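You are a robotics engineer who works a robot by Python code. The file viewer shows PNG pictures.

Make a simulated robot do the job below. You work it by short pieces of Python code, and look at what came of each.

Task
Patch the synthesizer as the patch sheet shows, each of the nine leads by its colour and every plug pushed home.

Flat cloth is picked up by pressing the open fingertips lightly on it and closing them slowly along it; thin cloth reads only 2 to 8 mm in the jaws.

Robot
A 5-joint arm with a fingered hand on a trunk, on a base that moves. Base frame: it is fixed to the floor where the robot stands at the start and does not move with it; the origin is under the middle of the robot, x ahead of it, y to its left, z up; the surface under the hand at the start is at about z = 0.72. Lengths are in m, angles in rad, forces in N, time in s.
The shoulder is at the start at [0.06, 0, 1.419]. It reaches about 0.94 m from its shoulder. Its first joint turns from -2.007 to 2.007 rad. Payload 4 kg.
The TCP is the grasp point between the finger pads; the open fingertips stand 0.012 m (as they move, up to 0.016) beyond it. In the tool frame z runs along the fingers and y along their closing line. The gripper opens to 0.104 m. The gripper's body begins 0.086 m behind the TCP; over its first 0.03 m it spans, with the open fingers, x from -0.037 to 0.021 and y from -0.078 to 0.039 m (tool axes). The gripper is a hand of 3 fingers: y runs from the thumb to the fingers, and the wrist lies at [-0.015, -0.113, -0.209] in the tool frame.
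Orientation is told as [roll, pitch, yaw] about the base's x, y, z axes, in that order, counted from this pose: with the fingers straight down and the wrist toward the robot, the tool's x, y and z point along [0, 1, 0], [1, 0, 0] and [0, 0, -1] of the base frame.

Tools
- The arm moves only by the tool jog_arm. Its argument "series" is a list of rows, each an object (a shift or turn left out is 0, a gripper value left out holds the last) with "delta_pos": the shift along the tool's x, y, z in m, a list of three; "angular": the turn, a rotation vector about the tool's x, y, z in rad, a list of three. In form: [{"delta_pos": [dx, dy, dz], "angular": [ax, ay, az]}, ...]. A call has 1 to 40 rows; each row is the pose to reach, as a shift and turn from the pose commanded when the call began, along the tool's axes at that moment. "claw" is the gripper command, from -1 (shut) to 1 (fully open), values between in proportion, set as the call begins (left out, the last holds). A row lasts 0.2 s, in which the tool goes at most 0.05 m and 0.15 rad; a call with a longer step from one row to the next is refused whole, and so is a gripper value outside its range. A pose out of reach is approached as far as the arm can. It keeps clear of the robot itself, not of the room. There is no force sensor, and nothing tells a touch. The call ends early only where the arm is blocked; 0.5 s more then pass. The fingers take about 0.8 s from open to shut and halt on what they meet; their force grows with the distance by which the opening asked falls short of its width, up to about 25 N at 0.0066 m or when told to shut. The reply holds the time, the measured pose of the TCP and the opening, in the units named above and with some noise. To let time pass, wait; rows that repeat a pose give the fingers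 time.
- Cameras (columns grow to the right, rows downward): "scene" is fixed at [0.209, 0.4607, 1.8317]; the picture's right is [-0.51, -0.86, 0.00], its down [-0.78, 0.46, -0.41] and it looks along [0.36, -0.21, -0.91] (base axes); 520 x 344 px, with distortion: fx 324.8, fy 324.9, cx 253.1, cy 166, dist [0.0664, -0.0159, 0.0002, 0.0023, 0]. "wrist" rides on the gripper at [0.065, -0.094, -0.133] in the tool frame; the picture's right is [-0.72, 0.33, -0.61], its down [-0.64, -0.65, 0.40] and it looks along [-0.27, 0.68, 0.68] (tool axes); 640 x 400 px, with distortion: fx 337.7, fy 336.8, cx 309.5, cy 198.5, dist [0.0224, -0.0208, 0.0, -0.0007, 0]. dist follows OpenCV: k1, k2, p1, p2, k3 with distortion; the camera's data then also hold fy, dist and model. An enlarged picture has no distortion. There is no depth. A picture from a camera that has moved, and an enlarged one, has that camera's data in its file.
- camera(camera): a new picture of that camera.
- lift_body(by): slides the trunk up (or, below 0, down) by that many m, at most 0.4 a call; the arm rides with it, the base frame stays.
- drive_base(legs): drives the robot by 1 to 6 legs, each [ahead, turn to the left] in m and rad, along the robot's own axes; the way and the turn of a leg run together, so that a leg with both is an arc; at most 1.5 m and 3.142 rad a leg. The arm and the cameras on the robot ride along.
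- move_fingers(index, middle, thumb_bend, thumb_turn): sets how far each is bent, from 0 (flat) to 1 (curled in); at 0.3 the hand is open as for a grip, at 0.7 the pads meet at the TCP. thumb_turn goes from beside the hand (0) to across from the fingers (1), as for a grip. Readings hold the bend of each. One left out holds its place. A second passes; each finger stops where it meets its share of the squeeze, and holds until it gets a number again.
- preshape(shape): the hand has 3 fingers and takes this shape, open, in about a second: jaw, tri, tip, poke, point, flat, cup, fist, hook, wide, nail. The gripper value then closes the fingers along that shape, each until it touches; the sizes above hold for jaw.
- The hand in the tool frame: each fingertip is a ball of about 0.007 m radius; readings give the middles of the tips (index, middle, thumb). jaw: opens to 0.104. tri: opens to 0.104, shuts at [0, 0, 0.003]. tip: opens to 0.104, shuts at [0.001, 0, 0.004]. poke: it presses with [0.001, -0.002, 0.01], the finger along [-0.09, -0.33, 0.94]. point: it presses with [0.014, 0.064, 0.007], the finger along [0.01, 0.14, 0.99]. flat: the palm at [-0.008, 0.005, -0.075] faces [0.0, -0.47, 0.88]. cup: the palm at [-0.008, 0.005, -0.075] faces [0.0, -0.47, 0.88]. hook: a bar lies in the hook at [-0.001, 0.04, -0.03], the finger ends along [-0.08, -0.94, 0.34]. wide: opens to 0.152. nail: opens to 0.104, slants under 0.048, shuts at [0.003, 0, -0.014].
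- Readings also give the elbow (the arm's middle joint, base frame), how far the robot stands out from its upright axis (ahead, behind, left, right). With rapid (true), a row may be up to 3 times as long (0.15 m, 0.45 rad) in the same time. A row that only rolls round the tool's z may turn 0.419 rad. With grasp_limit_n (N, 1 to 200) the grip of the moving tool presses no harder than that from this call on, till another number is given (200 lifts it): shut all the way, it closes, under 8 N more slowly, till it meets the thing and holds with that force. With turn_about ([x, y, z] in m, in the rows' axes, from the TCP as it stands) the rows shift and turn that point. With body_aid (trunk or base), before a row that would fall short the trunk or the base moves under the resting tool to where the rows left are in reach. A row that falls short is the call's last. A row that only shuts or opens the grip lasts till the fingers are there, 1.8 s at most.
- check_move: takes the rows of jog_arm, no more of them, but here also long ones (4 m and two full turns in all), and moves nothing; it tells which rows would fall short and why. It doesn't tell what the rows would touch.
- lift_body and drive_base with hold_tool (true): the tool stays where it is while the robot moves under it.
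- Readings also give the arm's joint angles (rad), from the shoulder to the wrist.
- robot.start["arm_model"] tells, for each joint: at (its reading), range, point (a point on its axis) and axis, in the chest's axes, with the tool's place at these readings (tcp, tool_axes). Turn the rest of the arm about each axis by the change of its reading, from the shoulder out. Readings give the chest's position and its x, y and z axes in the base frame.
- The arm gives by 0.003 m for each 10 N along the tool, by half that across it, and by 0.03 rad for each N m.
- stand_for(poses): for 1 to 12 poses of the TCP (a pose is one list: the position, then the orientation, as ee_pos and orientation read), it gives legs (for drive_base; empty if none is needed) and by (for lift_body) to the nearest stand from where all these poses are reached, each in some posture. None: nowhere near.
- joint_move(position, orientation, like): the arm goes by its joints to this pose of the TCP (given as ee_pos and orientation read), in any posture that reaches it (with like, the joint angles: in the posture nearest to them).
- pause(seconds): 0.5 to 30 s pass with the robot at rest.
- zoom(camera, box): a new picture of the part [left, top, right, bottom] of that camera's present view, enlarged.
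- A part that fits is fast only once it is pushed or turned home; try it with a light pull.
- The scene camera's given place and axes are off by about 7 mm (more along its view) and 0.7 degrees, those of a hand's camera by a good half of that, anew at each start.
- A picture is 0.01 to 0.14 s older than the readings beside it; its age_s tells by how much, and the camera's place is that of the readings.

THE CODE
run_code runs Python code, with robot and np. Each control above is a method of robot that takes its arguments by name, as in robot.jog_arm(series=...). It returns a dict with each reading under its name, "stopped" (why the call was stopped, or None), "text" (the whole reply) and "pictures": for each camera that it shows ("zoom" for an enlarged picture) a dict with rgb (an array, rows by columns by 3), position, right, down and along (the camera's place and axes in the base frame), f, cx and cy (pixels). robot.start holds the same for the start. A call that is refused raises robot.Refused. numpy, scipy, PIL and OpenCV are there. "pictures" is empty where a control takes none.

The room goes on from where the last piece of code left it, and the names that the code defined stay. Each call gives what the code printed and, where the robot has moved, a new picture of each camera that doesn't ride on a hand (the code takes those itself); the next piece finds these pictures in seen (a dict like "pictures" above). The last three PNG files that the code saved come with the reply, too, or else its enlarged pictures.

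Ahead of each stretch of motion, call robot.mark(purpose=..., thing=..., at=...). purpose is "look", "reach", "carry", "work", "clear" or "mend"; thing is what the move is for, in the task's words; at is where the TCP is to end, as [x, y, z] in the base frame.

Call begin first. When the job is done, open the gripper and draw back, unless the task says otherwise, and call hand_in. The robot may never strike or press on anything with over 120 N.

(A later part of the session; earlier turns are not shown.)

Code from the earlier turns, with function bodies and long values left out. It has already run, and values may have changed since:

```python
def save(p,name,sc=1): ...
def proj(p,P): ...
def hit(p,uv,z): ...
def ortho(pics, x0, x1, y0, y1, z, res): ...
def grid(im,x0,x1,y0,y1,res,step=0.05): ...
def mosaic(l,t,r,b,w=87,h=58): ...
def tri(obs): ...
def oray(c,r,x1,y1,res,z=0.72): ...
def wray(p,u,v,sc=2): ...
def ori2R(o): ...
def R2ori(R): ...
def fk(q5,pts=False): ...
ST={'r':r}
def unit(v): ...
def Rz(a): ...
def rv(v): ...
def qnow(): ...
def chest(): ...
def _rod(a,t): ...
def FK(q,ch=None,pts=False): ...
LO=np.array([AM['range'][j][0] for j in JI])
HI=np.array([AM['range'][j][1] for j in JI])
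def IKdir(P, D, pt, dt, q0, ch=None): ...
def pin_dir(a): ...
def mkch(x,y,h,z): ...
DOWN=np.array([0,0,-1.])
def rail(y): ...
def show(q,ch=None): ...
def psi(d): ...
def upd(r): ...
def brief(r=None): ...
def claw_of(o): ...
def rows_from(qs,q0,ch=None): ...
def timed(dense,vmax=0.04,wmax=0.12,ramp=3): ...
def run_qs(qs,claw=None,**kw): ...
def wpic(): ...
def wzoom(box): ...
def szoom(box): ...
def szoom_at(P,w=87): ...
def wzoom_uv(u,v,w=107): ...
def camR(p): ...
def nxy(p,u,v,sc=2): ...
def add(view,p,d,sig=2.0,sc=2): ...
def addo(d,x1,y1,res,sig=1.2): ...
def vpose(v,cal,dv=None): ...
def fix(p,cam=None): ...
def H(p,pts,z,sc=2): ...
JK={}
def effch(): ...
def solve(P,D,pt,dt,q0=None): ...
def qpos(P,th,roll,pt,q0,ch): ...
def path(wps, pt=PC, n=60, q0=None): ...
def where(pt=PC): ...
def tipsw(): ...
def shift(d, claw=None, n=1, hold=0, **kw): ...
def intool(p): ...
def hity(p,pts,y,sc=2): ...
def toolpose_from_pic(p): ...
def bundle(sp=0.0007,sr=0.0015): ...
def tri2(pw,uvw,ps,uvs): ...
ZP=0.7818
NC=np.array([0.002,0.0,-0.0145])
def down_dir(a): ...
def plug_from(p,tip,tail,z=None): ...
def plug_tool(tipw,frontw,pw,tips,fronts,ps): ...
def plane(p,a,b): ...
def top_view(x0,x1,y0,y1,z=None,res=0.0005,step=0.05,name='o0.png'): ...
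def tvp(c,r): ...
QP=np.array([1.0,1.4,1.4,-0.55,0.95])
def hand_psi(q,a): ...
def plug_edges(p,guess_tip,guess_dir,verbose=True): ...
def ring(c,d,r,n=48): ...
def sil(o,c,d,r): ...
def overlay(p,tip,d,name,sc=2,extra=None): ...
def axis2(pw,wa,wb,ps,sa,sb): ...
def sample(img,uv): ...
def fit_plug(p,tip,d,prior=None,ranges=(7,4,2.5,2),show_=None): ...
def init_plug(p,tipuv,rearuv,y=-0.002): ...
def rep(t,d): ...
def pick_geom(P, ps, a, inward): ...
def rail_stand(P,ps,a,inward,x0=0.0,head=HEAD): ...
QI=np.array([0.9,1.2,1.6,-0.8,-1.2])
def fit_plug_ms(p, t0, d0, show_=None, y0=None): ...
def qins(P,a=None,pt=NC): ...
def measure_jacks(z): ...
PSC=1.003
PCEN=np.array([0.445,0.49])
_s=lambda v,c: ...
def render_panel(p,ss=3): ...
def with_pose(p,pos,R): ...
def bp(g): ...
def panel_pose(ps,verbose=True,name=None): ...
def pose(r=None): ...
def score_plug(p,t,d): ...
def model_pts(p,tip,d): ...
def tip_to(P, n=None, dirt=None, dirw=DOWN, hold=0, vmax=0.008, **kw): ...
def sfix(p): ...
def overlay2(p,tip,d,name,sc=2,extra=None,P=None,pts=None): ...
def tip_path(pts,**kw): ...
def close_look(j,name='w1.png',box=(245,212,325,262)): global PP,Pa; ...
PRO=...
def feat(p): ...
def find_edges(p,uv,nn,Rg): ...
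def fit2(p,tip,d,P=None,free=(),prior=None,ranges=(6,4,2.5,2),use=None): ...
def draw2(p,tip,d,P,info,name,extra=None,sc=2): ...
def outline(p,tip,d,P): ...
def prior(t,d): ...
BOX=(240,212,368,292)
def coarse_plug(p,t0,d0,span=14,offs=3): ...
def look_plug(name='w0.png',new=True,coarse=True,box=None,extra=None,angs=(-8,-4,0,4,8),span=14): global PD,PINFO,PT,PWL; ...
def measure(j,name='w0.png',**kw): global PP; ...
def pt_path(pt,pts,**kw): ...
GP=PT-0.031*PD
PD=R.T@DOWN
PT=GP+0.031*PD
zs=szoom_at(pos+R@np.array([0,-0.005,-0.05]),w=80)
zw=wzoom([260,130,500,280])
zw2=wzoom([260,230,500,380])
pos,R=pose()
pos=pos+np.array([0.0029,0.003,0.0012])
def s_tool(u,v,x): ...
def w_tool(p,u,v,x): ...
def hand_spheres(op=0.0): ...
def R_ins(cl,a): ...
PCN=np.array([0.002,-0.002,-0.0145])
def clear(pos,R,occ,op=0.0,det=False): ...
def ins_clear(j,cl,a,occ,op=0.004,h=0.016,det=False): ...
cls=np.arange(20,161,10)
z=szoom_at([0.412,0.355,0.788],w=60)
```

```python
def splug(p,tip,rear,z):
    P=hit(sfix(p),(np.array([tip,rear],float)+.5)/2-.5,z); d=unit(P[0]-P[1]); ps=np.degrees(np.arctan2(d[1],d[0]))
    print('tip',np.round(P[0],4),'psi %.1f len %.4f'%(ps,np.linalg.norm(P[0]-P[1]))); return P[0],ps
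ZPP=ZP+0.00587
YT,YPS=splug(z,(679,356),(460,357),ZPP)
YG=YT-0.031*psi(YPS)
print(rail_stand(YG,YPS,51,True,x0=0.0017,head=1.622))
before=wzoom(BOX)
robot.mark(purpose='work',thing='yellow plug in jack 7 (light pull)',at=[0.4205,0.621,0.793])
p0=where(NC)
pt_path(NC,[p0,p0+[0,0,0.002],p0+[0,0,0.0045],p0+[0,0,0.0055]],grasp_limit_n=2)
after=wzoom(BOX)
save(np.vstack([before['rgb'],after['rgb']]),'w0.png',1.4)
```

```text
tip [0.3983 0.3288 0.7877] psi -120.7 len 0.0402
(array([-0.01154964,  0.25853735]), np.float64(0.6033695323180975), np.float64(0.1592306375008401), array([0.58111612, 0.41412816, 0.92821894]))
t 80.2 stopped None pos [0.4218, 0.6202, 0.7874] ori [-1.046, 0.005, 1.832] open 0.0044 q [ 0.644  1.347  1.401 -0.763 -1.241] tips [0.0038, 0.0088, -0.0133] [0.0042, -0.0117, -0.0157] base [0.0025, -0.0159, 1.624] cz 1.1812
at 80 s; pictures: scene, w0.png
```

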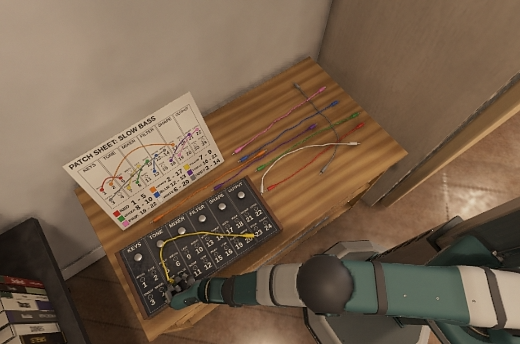

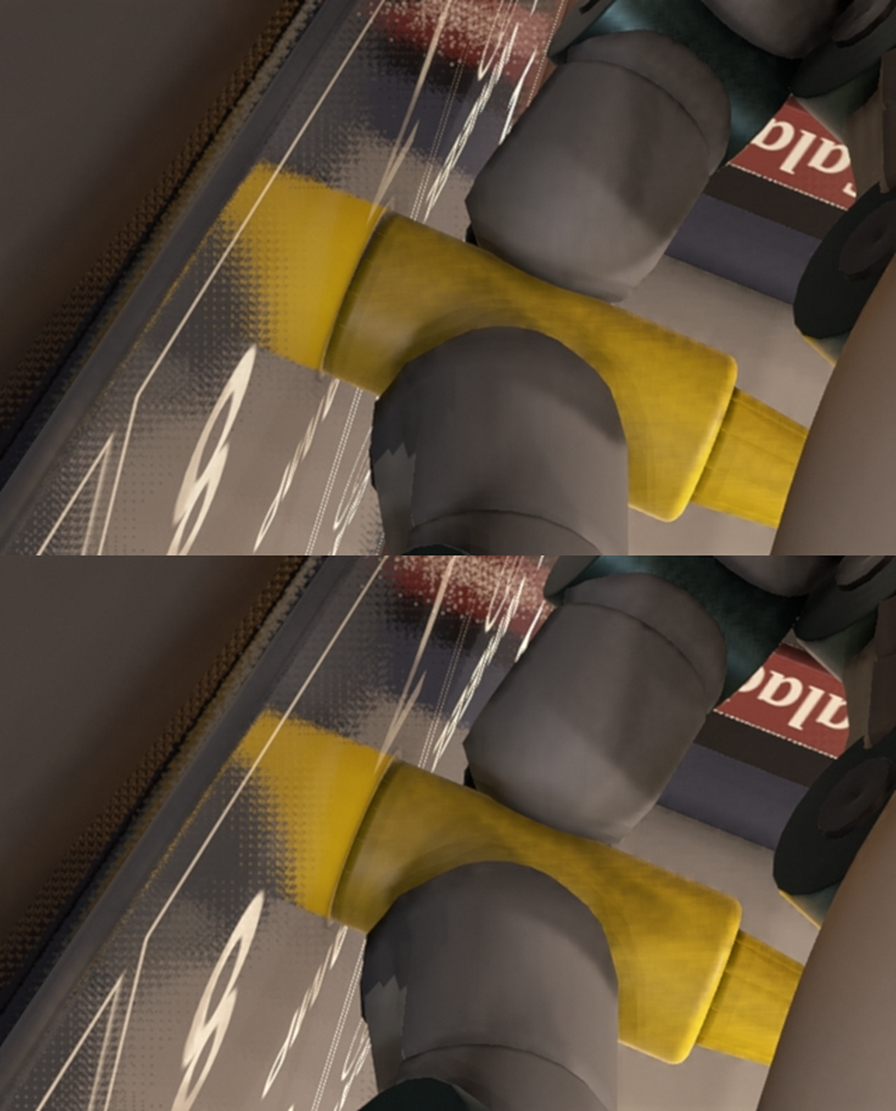

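```python
p0=where(NC)
pt_path(NC,[p0+[0,0,0.003],p0+[0,0,0.006]])
after2=wzoom(BOX)
save(np.vstack([after['rgb'],after2['rgb']]),'w0.png',1.4)
```

```text
t 81.1 stopped None pos [0.4213, 0.6219, 0.792] ori [-1.046, 0.005, 1.832] open 0.0052 q [ 0.642  1.333  1.414 -0.761 -1.241] tips [0.0039, 0.0089, -0.0119] [0.0026, -0.0123, -0.0154] base [0.0025, -0.016, 1.624] cz 1.1813
at 81 s; pictures: scene, w0.png
```

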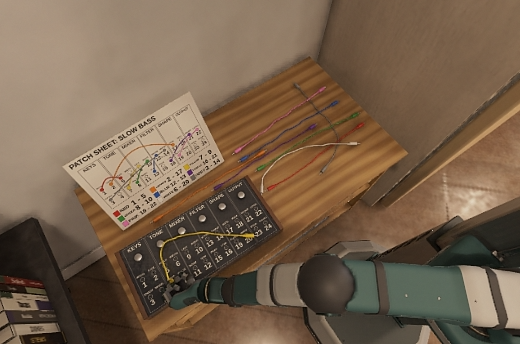

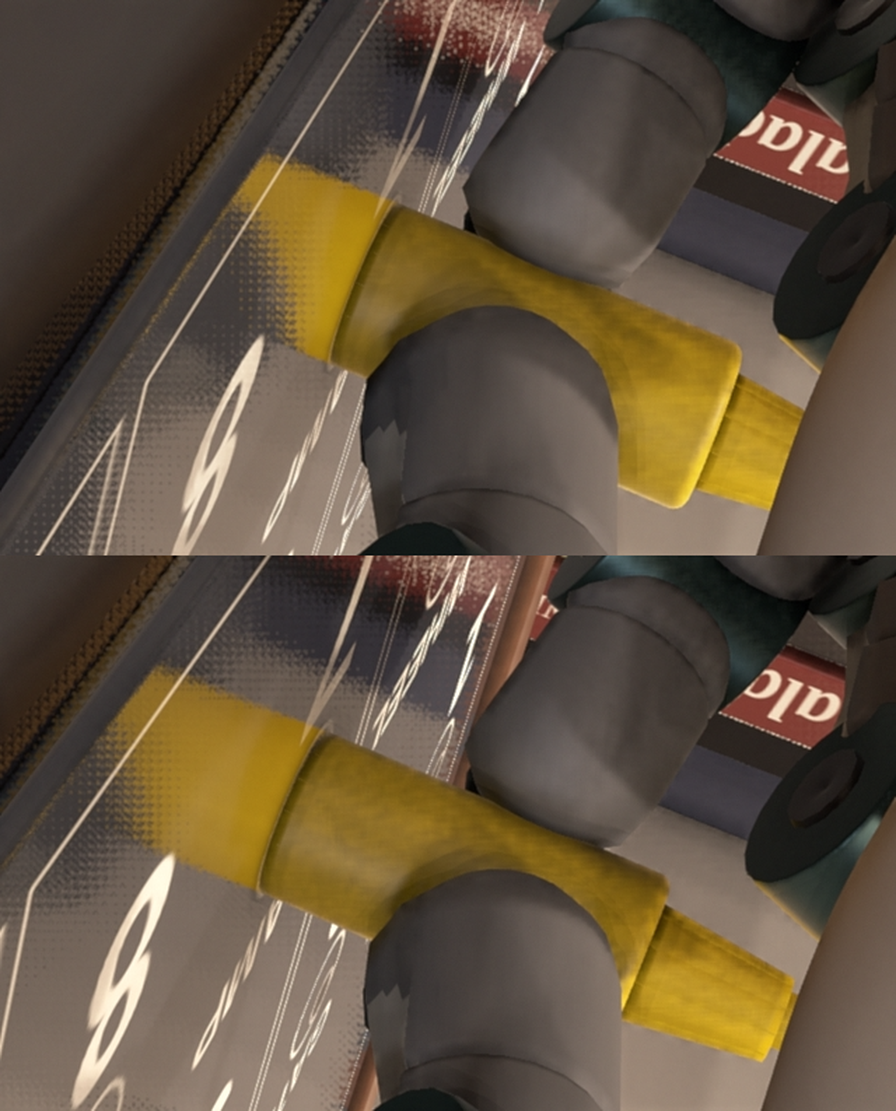

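```python
QW=np.array([1.0,1.6,0.6,1.8,-2.2])
VOFF=np.array([0.0025,0.0022,0.0012])
def basepose(): return np.array(ST['r']['robot x, y, heading'])
def ch_after(dist=0.0,dz=0.0):
    c,C=effch(); return c+dist*np.array([C[0,0],C[1,0],0])+[0,0,dz],C
def pick_q(G,a,inward,ch=None,q0=None):
    ch=ch or effch(); q,e=IKdir(np.array(G,float),DOWN,NC,down_dir(a),(QW if inward else QP) if q0 is None else q0,ch)
    v=FK(q,ch)[1]@pin_dir(a); return q,e,np.degrees(np.arctan2(v[1],v[0]))
for dist in (0.26,0.275,0.29):
    ch=ch_after(dist)
    for h in (0,0.04):
        q,e,ps=pick_q(YG-VOFF+[0,0,h],51,True,ch); print(dist,h,np.round(q,3),'%.4f psi %.1f'%(e,ps))
    for a in (50,58):
        q,e=IKdir(JK[9]+[0,0,0.04],DOWN,NC,pin_dir(a),QI,ch); y=FK(q,ch)[1][:,1]; print('  ins',a,np.round(q,3),'cl %.1f'%np.degrees(np.arctan2(y[1],y[0])))
```

```text
0.26 0 [ 1.434  1.488  0.937  1.617 -2.209] 0.0000 psi -119.4
0.26 0.04 [ 1.434  1.375  1.046  1.621 -2.209] 0.0000 psi -119.4
  ins 50 [ 1.13   1.059  2.046 -0.996 -1.105] cl 73.4
  ins 58 [ 1.125  1.117  2.048 -1.157 -1.212] cl 76.6
0.275 0 [ 1.469  1.486  0.942  1.614 -2.209] 0.0000 psi -121.4
0.275 0.04 [ 1.469  1.373  1.051  1.619 -2.209] 0.0000 psi -121.4
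  ins 50 [ 1.155  1.057  2.064 -1.011 -1.105] cl 72.0
  ins 58 [ 1.15   1.115  2.065 -1.173 -1.212] cl 75.2
0.29 0 [ 1.504  1.486  0.943  1.613 -2.209] 0.0000 psi -123.4
0.29 0.04 [ 1.504  1.372  1.052  1.618 -2.209] 0.0000 psi -123.4
  ins 50 [ 1.181  1.055  2.08  -1.026 -1.105] cl 70.5
  ins 58 [ 1.176  1.114  2.082 -1.188 -1.212] cl 73.7
at 81 s; pictures: none, as the robot has not moved
```

```python
def back_dir():
    R=pose()[1]; f=R[:,2].copy(); f[2]=0; return -unit(f)
q0=qnow(); th0,ro0=q0[1:4].sum(),q0[4]; p0=where(NC); b=back_dir()
wps=[(p0+b*0.022+[0,0,0.012],th0,ro0),(p0+b*0.05+[0,0,0.06],th0+0.2,ro0-0.03),(np.array([0.37,0.50,0.92]),np.pi,-1.45)]
d=path(wps,pt=NC); qs=timed(d); print(len(qs),show(d[-1]))
pe,Re=FK(d[-1],effch()); print(IKdir(pe,Re[:,0],np.zeros(3),np.array([1.,0,0]),d[-1],ch_after(0.27)))
robot.mark(purpose='clear',thing='yellow plug in jack 7',at=[float(v) for v in pe])
run_qs(np.vstack([q0,q0,qs]),claw=claw_of(0.024),grasp_limit_n=5)
robot.mark(purpose='reach',thing='second yellow plug',at=[float(v) for v in YG])
upd(robot.drive_base(legs=[[0.27,0.0]],hold_tool=True)); brief(); print(ST['r']['text'][:400])
```

```text
13 q [ 0.693  0.995  1.241  0.905 -1.45 ] tcp [0.376 0.494 0.91 ] x [-0.693 -0.721  0.   ] y [-0.576  0.553 -0.602] z [ 0.434 -0.417 -0.798] elbow [0.18  0.288 1.335] wrist [0.361 0.53  1.145] cam [0.328 0.451 1.072]
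(array([ 1.10078981,  0.62026006,  2.00603674,  0.51528033, -1.85774896]), np.float64(4.6735618847160154e-15))
t 85.1 stopped None pos [0.3785, 0.4925, 0.9116] ori [-0.001, 0.647, 2.378] open 0.0235 q [ 0.696  0.991  1.243  0.906 -1.454] tips [0.0016, 0.0185, -0.0137] [0.0022, -0.0193, -0.0144] base [0.0025, -0.0159, 1.624] cz 1.1813
t 90.9 stopped None pos [0.3776, 0.4898, 0.9103] ori [-0.001, 0.645, 2.379] open 0.0235 q [ 1.101  0.62   2.004  0.517 -1.861] tips [0.0016, 0.0185, -0.0137] [0.0022, -0.0193, -0.0144] base [-0.0119, 0.2483, 1.622] cz 1.1826
t: 90.9
ee_pos: [0.3776, 0.4898, 0.9103]
orientation: [-0.001, 0.645, 2.379]
opening: 0.0235
shape: nail
bend: [0.71, 0.93, 0.5, 1.0]
fingertips: [[0.0016, 0.0185, -0.0137], [-0.0079, -0.0041, -0.0467], [0.0022, -0.0193, -0.0144]]
joint angles: [1.101, 0.62, 0.0, 2.004, 0.0, 0.517, -1.861]
elbow: [0.1821, 0.4218, 1.4343]
trunk travel left (down, up): [-0.695, 0.295]
robot x, y, heading: [-0.0119,
at 91 s; pictures: scene
```

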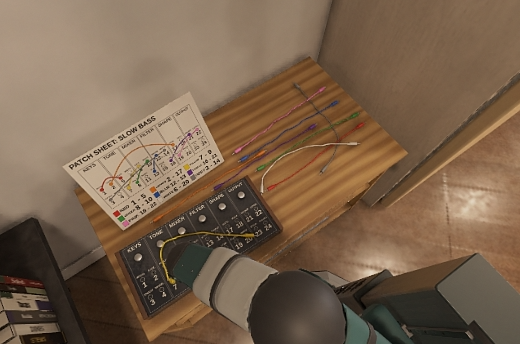

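```python
def look_lying(tipw,ps,z,name='w0.png',span=14,offs=5,w=150):
    # fit a lying plug seen from the hand; returns its tip and heading in the frame of pose()
    global PT,PD
    pos,R=pose(); PT=R.T@(np.array(tipw)-pos); PD=R.T@psi(ps)
    full=intool(wpic()); u,v=proj(full,PT-0.026*PD)[0]; h=round(w*400/640); l=int(np.clip(u-w/2,0,640-w)); t=int(np.clip(v-h/2,0,400-h))
    global PWL
    PWL=wzoom([l,t,l+w,t+h]); p=intool(PWL)
    PT,PD=coarse_plug(p,PT,PD,span,offs)
    look_plug(name=name,new=False,coarse=True,span=4)
    c=pos+R@(PT-0.027*PD); o=pos+R@p['position']; d=R@PD
    c2=o+(c-o)*(z-o[2])/(c[2]-o[2])
    n=unit(np.cross(c-o,d)); dl=unit(np.cross(n,[0,0,1.])); dl*=np.sign(dl@d)
    print('free fit: centre',np.round(c,4),'psi %.1f pitch %.1f'%(np.degrees(np.arctan2(d[1],d[0])),np.degrees(np.arcsin(d[2]))),'| on plane',np.round(c2,4),'psi %.1f'%np.degrees(np.arctan2(dl[1],dl[0])))
    return c2+0.027*dl,np.degrees(np.arctan2(dl[1],dl[0])),c,d
q,e,ps=pick_q(YG-VOFF+[0,0,0.028],51,True); print(q,e,ps)
th,ro=q[1:4].sum(),q[4]
d=path([(YG+[0.005,0.015,0.075],th-0.12,ro+0.04),q],pt=NC); qs=timed(d); print(len(qs))
run_qs(qs)
w=wpic(); save(w,'w1.png',2)
```

```text
[ 1.44365302  1.41326867  1.0086023   1.62055635 -2.20870749] 4.23528468398541e-15 -119.8256606798815
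10
t 93.4 stopped None pos [0.4072, 0.3457, 0.8039] ori [0.684, -0.001, 2.621] open 0.0235 q [ 1.445  1.414  1.009  1.621 -2.21 ] tips [0.0016, 0.0185, -0.0137] [0.0022, -0.0193, -0.0144] base [-0.0119, 0.2482, 1.622] cz 1.1811
at 93 s; pictures: scene, w1.png
```

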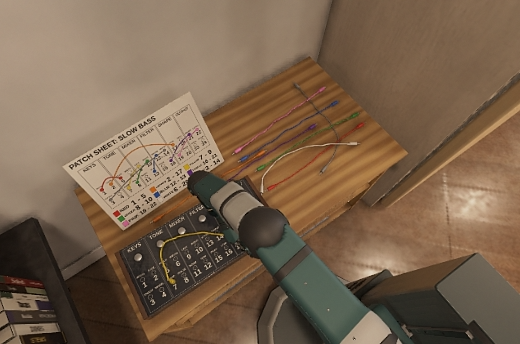

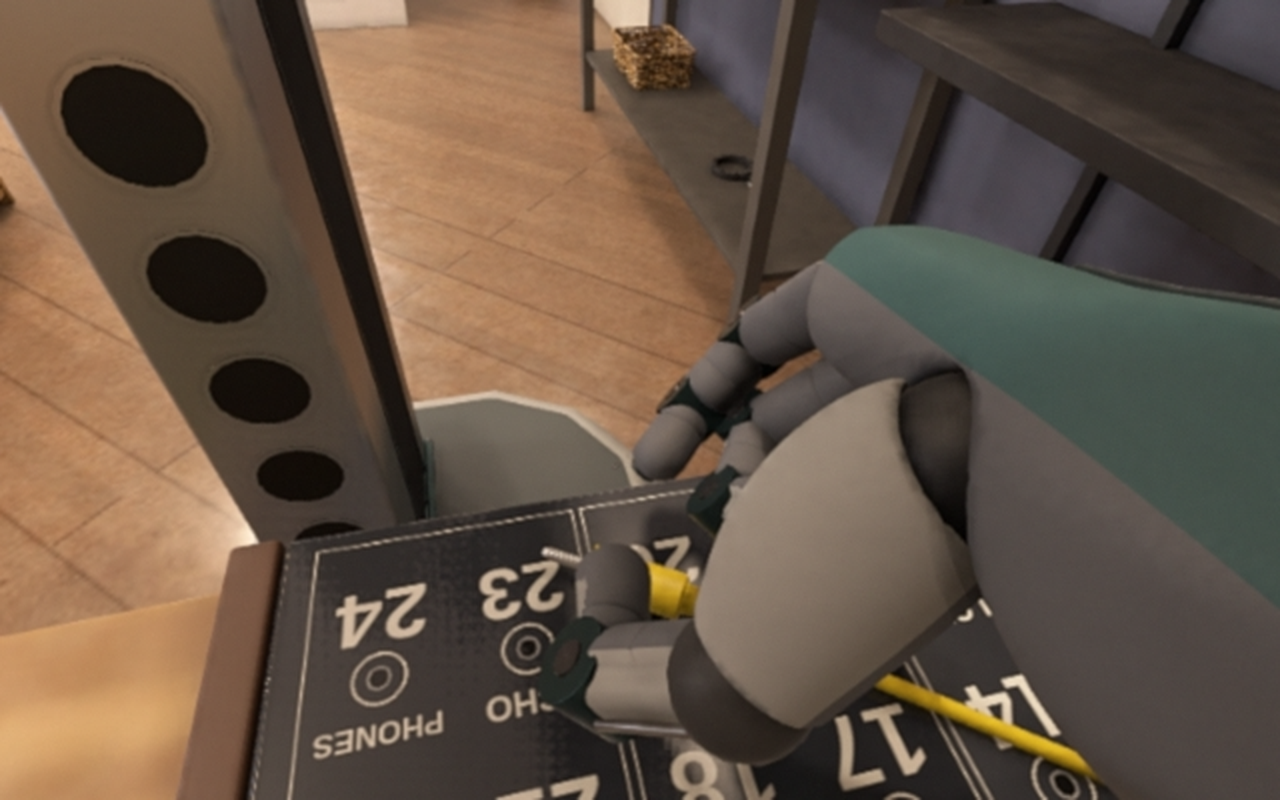

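```python
PP=[wzoom([120,230,390,399]),wzoom([330,240,586,400])]; pos,R=panel_pose(PP)
print('NC',where(NC))
zz=wzoom([255,250,365,319]); c=with_pose(zz,pos,R)
pt=intool(zz); 
draw2(pt,R.T@(YT-pos),R.T@psi(YPS),PRO,None,'w0.png')
```

```text
panel: n 295 in 283 med 0.19 dx [-1.2  0.1  0.4  0.   0.6  2.2] sd [0.02 0.01 0.03 0.48 0.71 0.2 ]
NC [0.41062127 0.35229462 0.81527607]
at 93 s; pictures: w0.png
```

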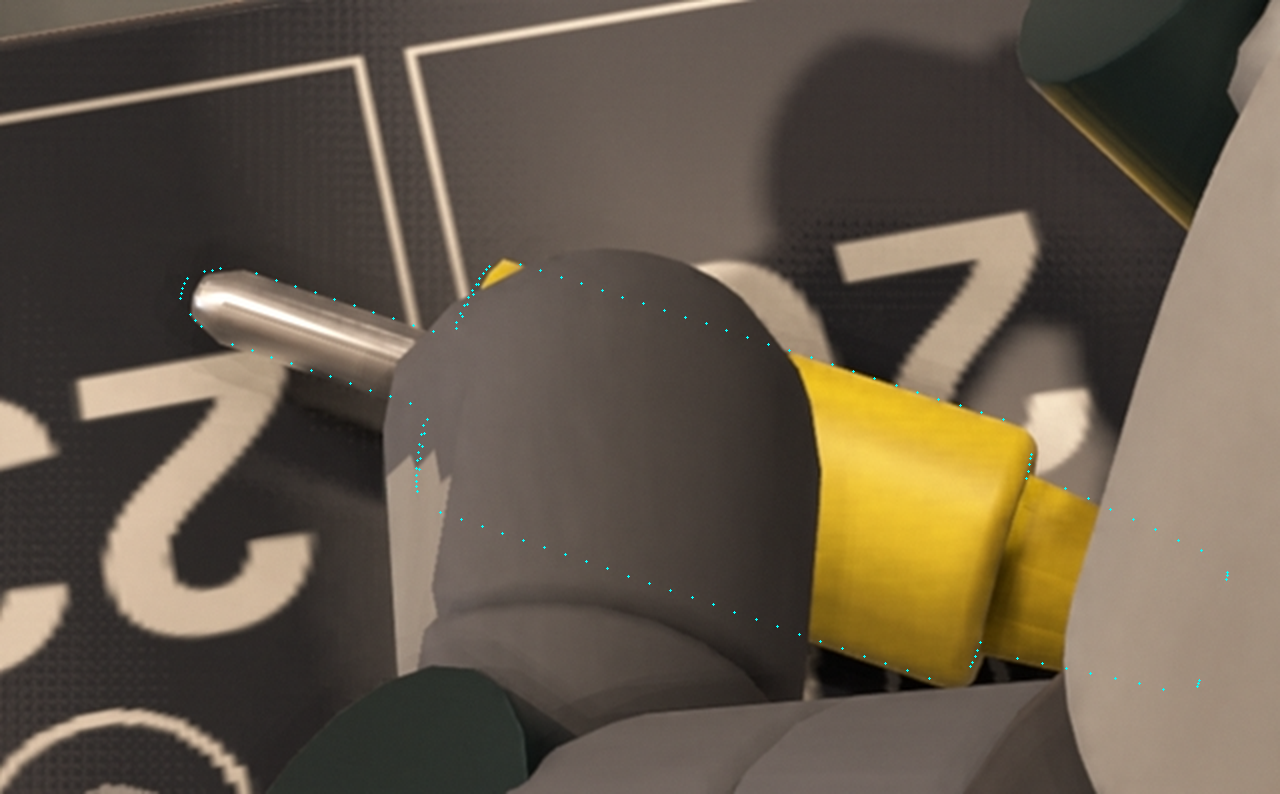

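```python
def grab(G,lift=0.03,n=4,lim=5):
    # straight down onto G, shut, lift
    p0=where(NC); G=np.array(G,float)
    pts=[p0+(G-p0)*np.array([min(1,s*1.5),min(1,s*1.5),s]) for s in (0.3,0.62,0.87,1.0)]
    pt_path(NC,pts)
    if ST['r']['stopped']: return
    print('down at',np.round(where(NC),4))
    upd(robot.jog_arm(series=[{'delta_pos':[0,0,0]}],claw=-1,grasp_limit_n=lim)); brief()
    p1=where(NC)
    pt_path(NC,[p1+[0,0,h] for h in np.array([0.15,0.4,0.7,1.0])*lift])
def held(a=52,name='w0.png',**kw):
    global PT,PD
    PD=pin_dir(a); PT=NC+[0,-0.002,0]+0.031*PD
    look_plug(name=name,**kw)
    s=(PT-PCN)@PD; off=PT-s*PD-PCN
    print('pinch to tip %.1f mm, axis off the pinch'%(s*1e3),np.round(off*1e3,1))
grab(YG+[0,0,0.0007])
held()
```

```text
t 94.6 stopped None pos [0.4117, 0.3499, 0.7768] ori [0.686, 0.001, 2.626] open 0.0235 q [ 1.438  1.506  0.899  1.641 -2.204] tips [0.0016, 0.0185, -0.0137] [0.0022, -0.0193, -0.0144] base [-0.0119, 0.2482, 1.622] cz 1.1812
down at [0.4155 0.3566 0.7893]
t 96.1 stopped None pos [0.4116, 0.3498, 0.7765] ori [0.684, 0.001, 2.626] open 0.006 q [ 1.44   1.506  0.901  1.639 -2.204] tips [0.0038, 0.0093, -0.0126] [0.0034, -0.0126, -0.015] base [-0.0119, 0.2482, 1.622] cz 1.1811
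t 97.3 stopped None pos [0.4125, 0.3483, 0.8056] ori [0.684, 0.001, 2.626] open 0.0063 q [ 1.438  1.419  0.984  1.639 -2.204] tips [0.0031, 0.0093, -0.0128] [0.0034, -0.0126, -0.015] base [-0.0119, 0.2482, 1.622] cz 1.1811
tip [ 0.0284 -0.0035  0.0015] a 57.9 yaw -1.9 tau -7.6 rb 5.91 [32, 16, 16, 0, 9, 4, 14, 0] alts [(60, -8.6, -0.1), (59, -10.9, 2.3), (59, -10.9, 2.3), (59, -11.0, 2.3), (37, -19.1, 7.7)]
pinch to tip 30.9 mm, axis off the pinch [ 0.2 -0.5 -0.4]
at 97 s; pictures: scene, w0.png
```

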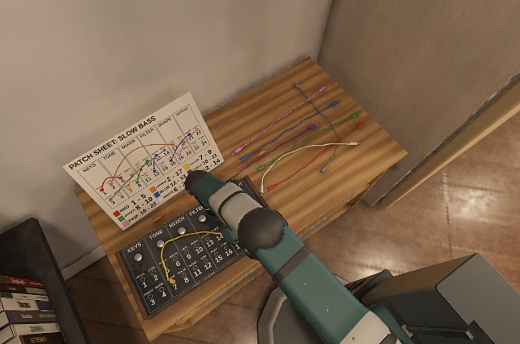

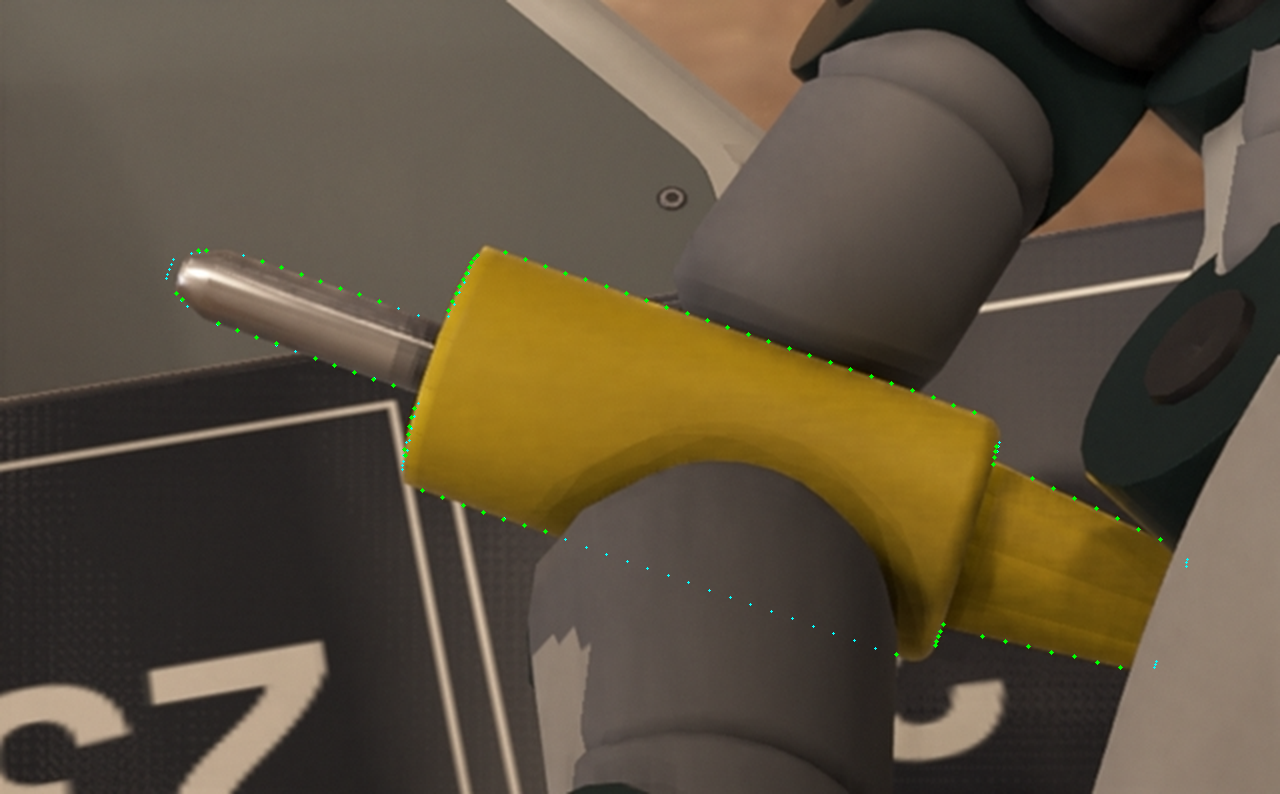

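```python
OCC=[7]
def path_clear(d,occ=None,op=0.0,tip=True):
    ch=effch(); occ=OCC if occ is None else occ; m=(9,None,None); mt=9
    for i,q in enumerate(d):
        p,R=FK(q,ch); o=clear(p,R,occ,op,True); k=min(o,key=o.get)
        if o[k]<m[0]: m=(round(o[k],4),k,i)
        t=p+R@PT; mt=min(mt,t[2]-ZP) if i>3 else mt
    print('least clearance',m,'lowest tip %.4f'%mt)
def cl_of(q): y=FK(q,effch())[1][:,1]; return np.degrees(np.arctan2(y[1],y[0]))
j=9; ah=56
qh=solve(JK[j]+[-0.001,-0.005,0.010],DOWN,PT,pin_dir(ah),QI); th,ro=qh[1:4].sum(),qh[4]; ph=FK(qh,effch()); ph=ph[0]+ph[1]@NC
p0=where(NC); q0=qnow()
d=path([(p0+[0.015,0.03,0.045],q0[1:4].sum()-0.35,q0[4]+0.2),(ph+[-0.003,-0.03,0.04],th+0.25,ro-0.1),(ph+[0,-0.008,0.01],th+0.03,ro-0.01),qh],pt=NC)
for q in d[::8]: p,R=FK(q,effch()); print(np.round(p+R@NC,3),np.round(-R@PD,2))
path_clear(d); print('cl',cl_of(qh))
robot.mark(purpose='carry',thing='second yellow plug to jack 9',at=[float(v) for v in FK(qh,effch())[0]])
qs=timed(d); print(len(qs)); run_qs(qs,grasp_limit_n=14)
e=measure(j,span=20)
```

```text
[0.416 0.355 0.818] [ 0.46  0.88 -0.12]
[0.427 0.376 0.857] [ 0.53  0.85 -0.04]
[0.437 0.399 0.863] [0.59 0.8  0.12]
[0.446 0.425 0.863] [0.61 0.72 0.32]
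[0.455 0.452 0.863] [0.56 0.61 0.56]
[0.463 0.479 0.863] [0.45 0.45 0.77]
[0.469 0.506 0.863] [0.28 0.27 0.92]
[0.473 0.531 0.84 ] [0.09 0.07 0.99]
least clearance (np.float64(0.0288), 'panel', 0) lowest tip 0.0100
cl 75.6141230744277
21
t 102.0 stopped None pos [0.485, 0.5416, 0.817] ori [-0.976, -0.002, 1.318] open 0.0052 q [ 1.136  1.103  2.053 -1.122 -1.185] tips [0.0044, 0.0082, -0.0132] [0.002, -0.0129, -0.014] base [-0.0119, 0.2482, 1.622] cz 1.1811
panel: n 454 in 449 med 0.16 dx [ 1.7  1.3  0.9 -2.9  0.1 -2.7] sd [0.02 0.01 0.01 0.14 0.17 0.17]
tip [ 0.0287 -0.0046  0.0011] a 61.0 yaw -4.7 tau -3.9 rb 5.90 [29, 20, 20, 0, 9, 6, 12, 2] alts [(72, -4.0, 0.2), (71, -3.9, 0.2), (71, -4.0, 0.2), (71, -3.8, 0.2), (60, 2.3, -3.2)]
tip - jack [-1.18 -5.24 12.03] axis [-0.104 -0.056 -0.993] tilt 6.8
at 102 s; pictures: scene, w0.png
```

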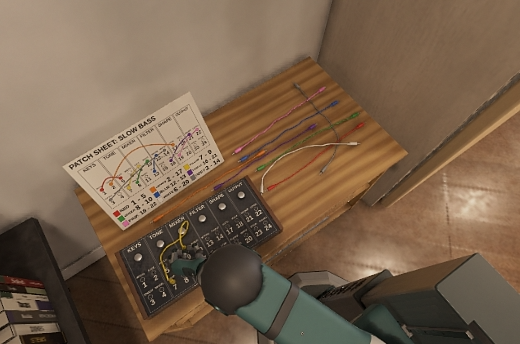

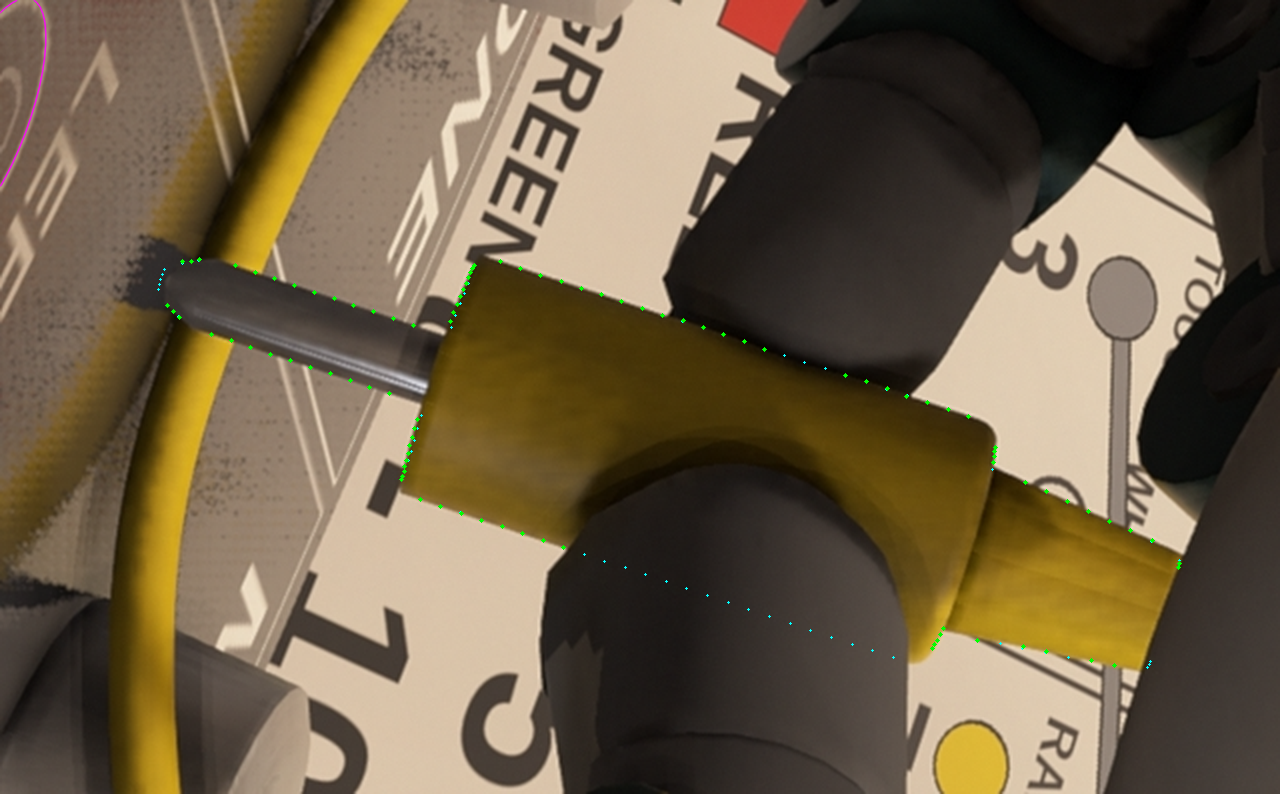

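```python
def near(j,h=0.002):
    p0=where(PT); P=JK[j]+[0,0,h]
    tip_path([p0+(P-p0)*np.array([min(1,s*1.25),min(1,s*1.25),s]) for s in (0.5,0.85,1.0)])
    return measure(j,angs=(-4,0,4),span=5)
e=near(9)
```

```text
t 103.1 stopped None pos [0.4848, 0.5465, 0.8082] ori [-0.977, -0.003, 1.324] open 0.0052 q [ 1.129  1.131  2.026 -1.124 -1.185] tips [0.0044, 0.0082, -0.0132] [0.002, -0.0129, -0.014] base [-0.0119, 0.2482, 1.622] cz 1.1811
panel: n 357 in 356 med 0.14 dx [ 2.6  1.   1.9 -2.9 -0.6 -2.6] sd [0.02 0.02 0.01 0.17 0.19 0.21]
tip [ 0.0285 -0.0043  0.0015] a 60.2 yaw -4.2 tau -4.3 rb 5.91 [29, 19, 20, 0, 10, 9, 14, 3] alts [(72, -4.4, -0.2), (72, -4.3, -0.2), (55, 0.0, -3.6)]
tip - jack [-0.27  0.17  3.05] axis [-0.088 -0.052 -0.995] tilt 5.9
at 103 s; pictures: scene, w0.png
```

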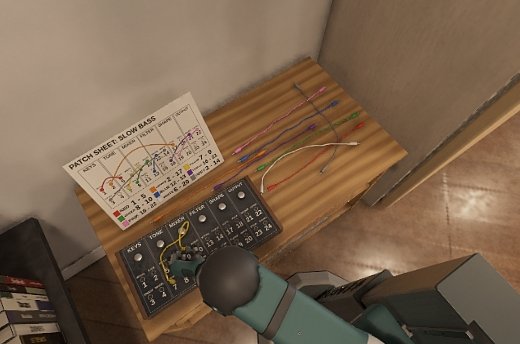

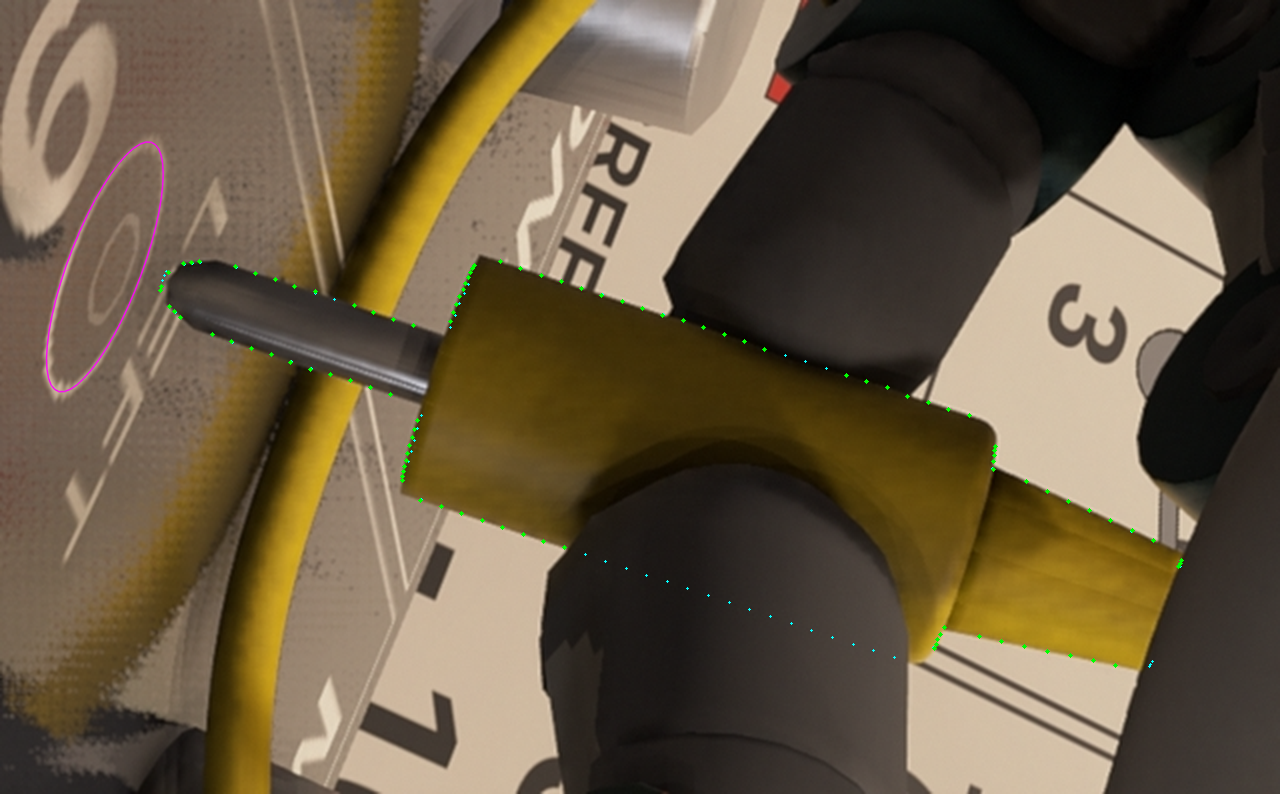

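```python
def enter(j,hp=0.0250,**kw):
    global GP
    s=(PT-PCN)@PD; GP=PT-s*PD; q0=qnow(); ch=effch(); th,ro=q0[1:4].sum(),q0[4]
    p0=where(PT); g0=where(GP); off=g0-p0; qs=[]
    pts=[JK[j]+[0,0,0.0002]+off,JK[j]+[0,0,-0.0028]+off]
    end=JK[j]+[0,0,s-0.006]; n=max(1,int(np.ceil(np.linalg.norm(end-pts[-1])/0.003)))
    pts+=[pts[-1]+(end-pts[-1])*(i+1)/n for i in range(n)]
    pt_path(GP,pts,**kw)
    return measure(j,angs=(-8,-4,0,4,8),span=12)
robot.mark(purpose='work',thing='second yellow plug into jack 9',at=[float(v) for v in pose()[0]-[0,0,0.017]])
e=enter(9); print('pinch-jack',np.round((where(GP)-JK[9])*1e3,1))
```

```text
t 104.4 stopped None pos [0.4832, 0.5447, 0.8014] ori [-0.982, -0.004, 1.323] open 0.0052 q [ 1.129  1.155  2.012 -1.138 -1.183] tips [0.0023, 0.0078, -0.0131] [0.0021, -0.0129, -0.0159] base [-0.0119, 0.2483, 1.622] cz 1.1811
panel: n 255 in 255 med 0.13 dx [ 2.6  1.3  1.2 -2.3  1.1 -3.8] sd [0.03 0.02 0.02 0.2  0.22 0.28]
tip [ 0.0271 -0.0027  0.0037] a 54.1 yaw -0.8 tau -11.5 rb 5.90 [29, 17, 5, 0, 4, 1, 14, 3] alts [(46, -11.9, -0.1), (43, -3.2, -6.6), (42, -2.1, -8.9), (39, 3.7, -12.2), (38, 3.7, -12.5)]
tip - jack [ 1.4   0.46 -4.94] axis [ 0.03  -0.019 -0.999] tilt 2.0
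pinch-jack [ 1.1  1.1 26. ]
at 104 s; pictures: scene, w0.png
```

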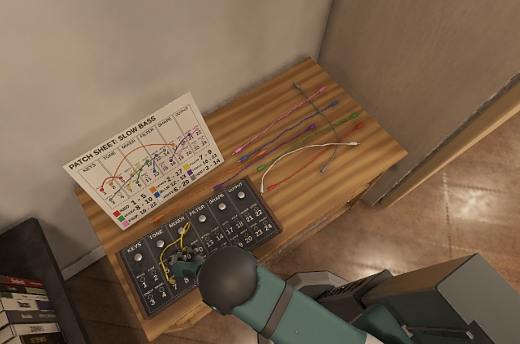

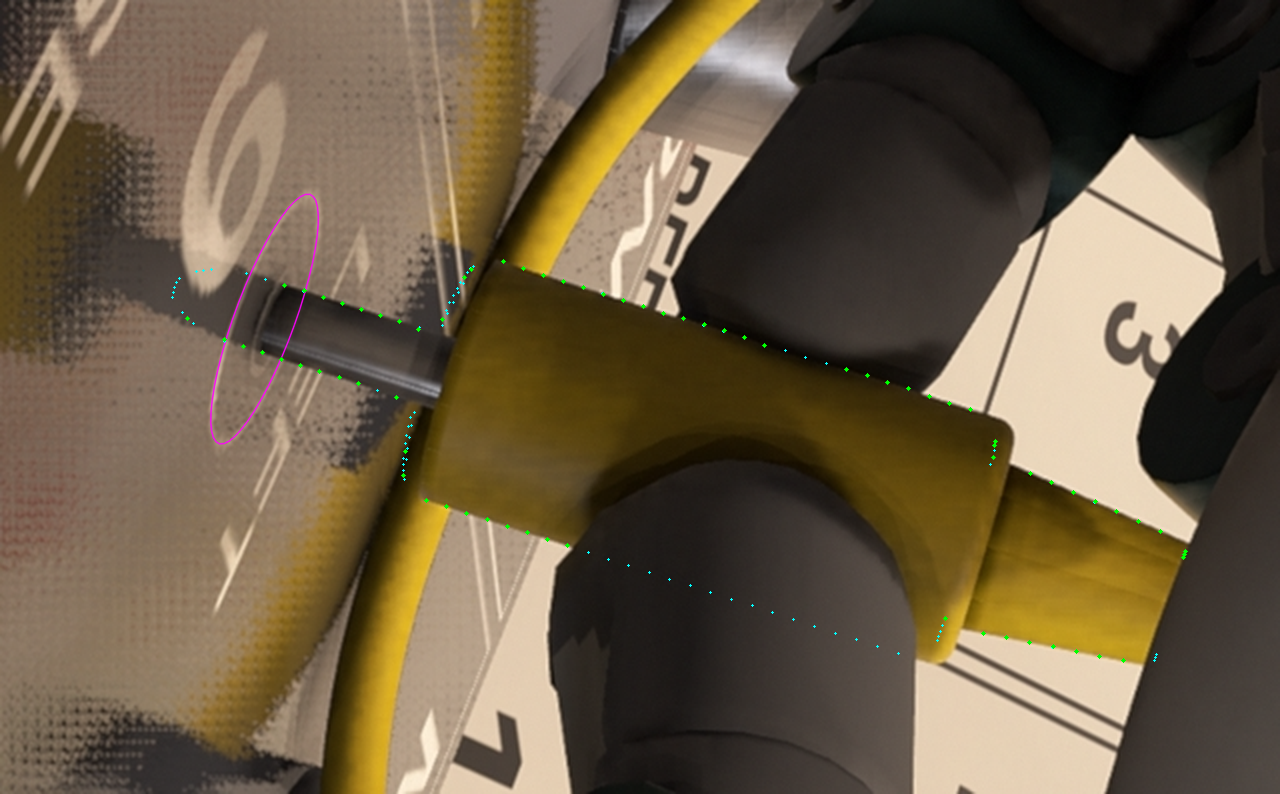

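```python
def push(j,hend=0.012):
    g0=where(GP); end=JK[j]+[0,0,hend]
    pts=[g0]+[g0+(end-g0)*np.array([min(1,2*s),min(1,2*s),s]) for s in (0.2,0.45,0.7,0.9,1.0)]
    pt_path(GP,pts,grasp_limit_n=25)
    ST['cmdh']=hend
    z=wzoom(BOX); save(z,'w0.png',2); print('pinch-jack (reported)',np.round((where(GP)-JK[j])*1e3,1))
push(9)
```

```text
t 105.8 stopped None pos [0.484, 0.5454, 0.7892] ori [-0.981, -0.005, 1.323] open 0.0043 q [ 1.129  1.19   1.99  -1.152 -1.183] tips [0.0023, 0.0078, -0.0131] [0.0021, -0.0123, -0.0169] base [-0.0119, 0.2482, 1.622] cz 1.1816
pinch-jack (reported) [-0.5  0.3 13.7]
at 106 s; pictures: scene, w0.png
```

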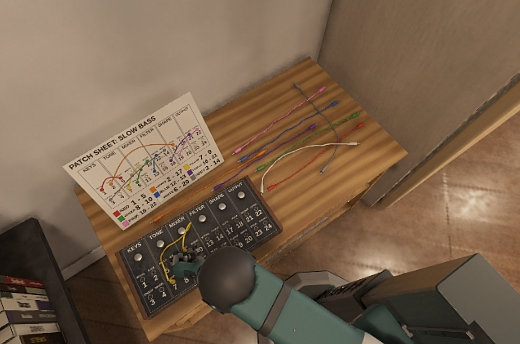

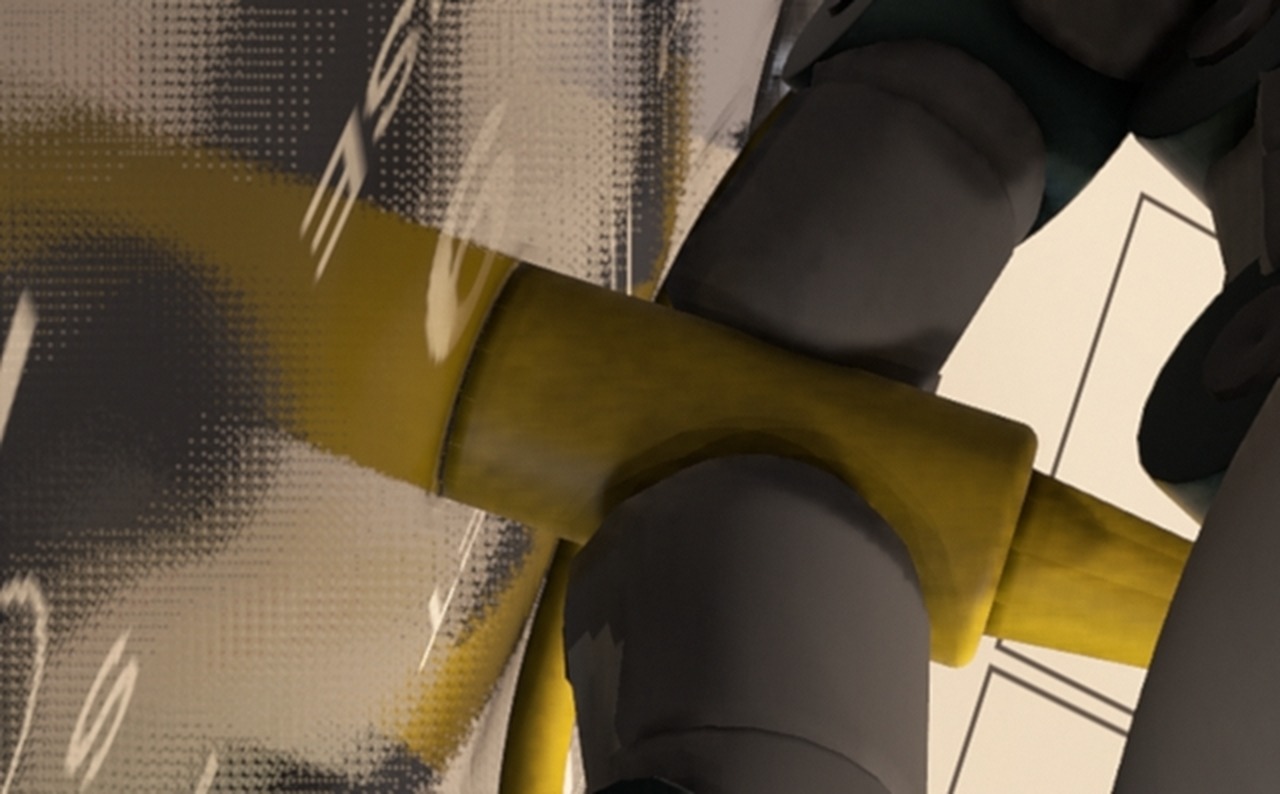

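```python
def tug():
    p0=where(NC)
    pt_path(NC,[p0+[0,0,0.002],p0+[0,0,0.003],p0+[0,0,0.0055],p0+[0,0,0.008]],grasp_limit_n=2)
    z=wzoom(BOX); save(z,'w0.png',1.2)
tug(); OCC=[7,9]
top_view(0.34,0.94,-0.38,0.42,res=0.0007); 
```

```text
t 107.1 stopped None pos [0.4825, 0.5449, 0.7912] ori [-0.979, -0.001, 1.326] open 0.0044 q [ 1.129  1.176  2.002 -1.147 -1.185] tips [0.0042, 0.0085, -0.0132] [0.0042, -0.0137, -0.0138] base [-0.0119, 0.2483, 1.622] cz 1.1824
at 107 s; pictures: scene, w0.png, o0.png
```

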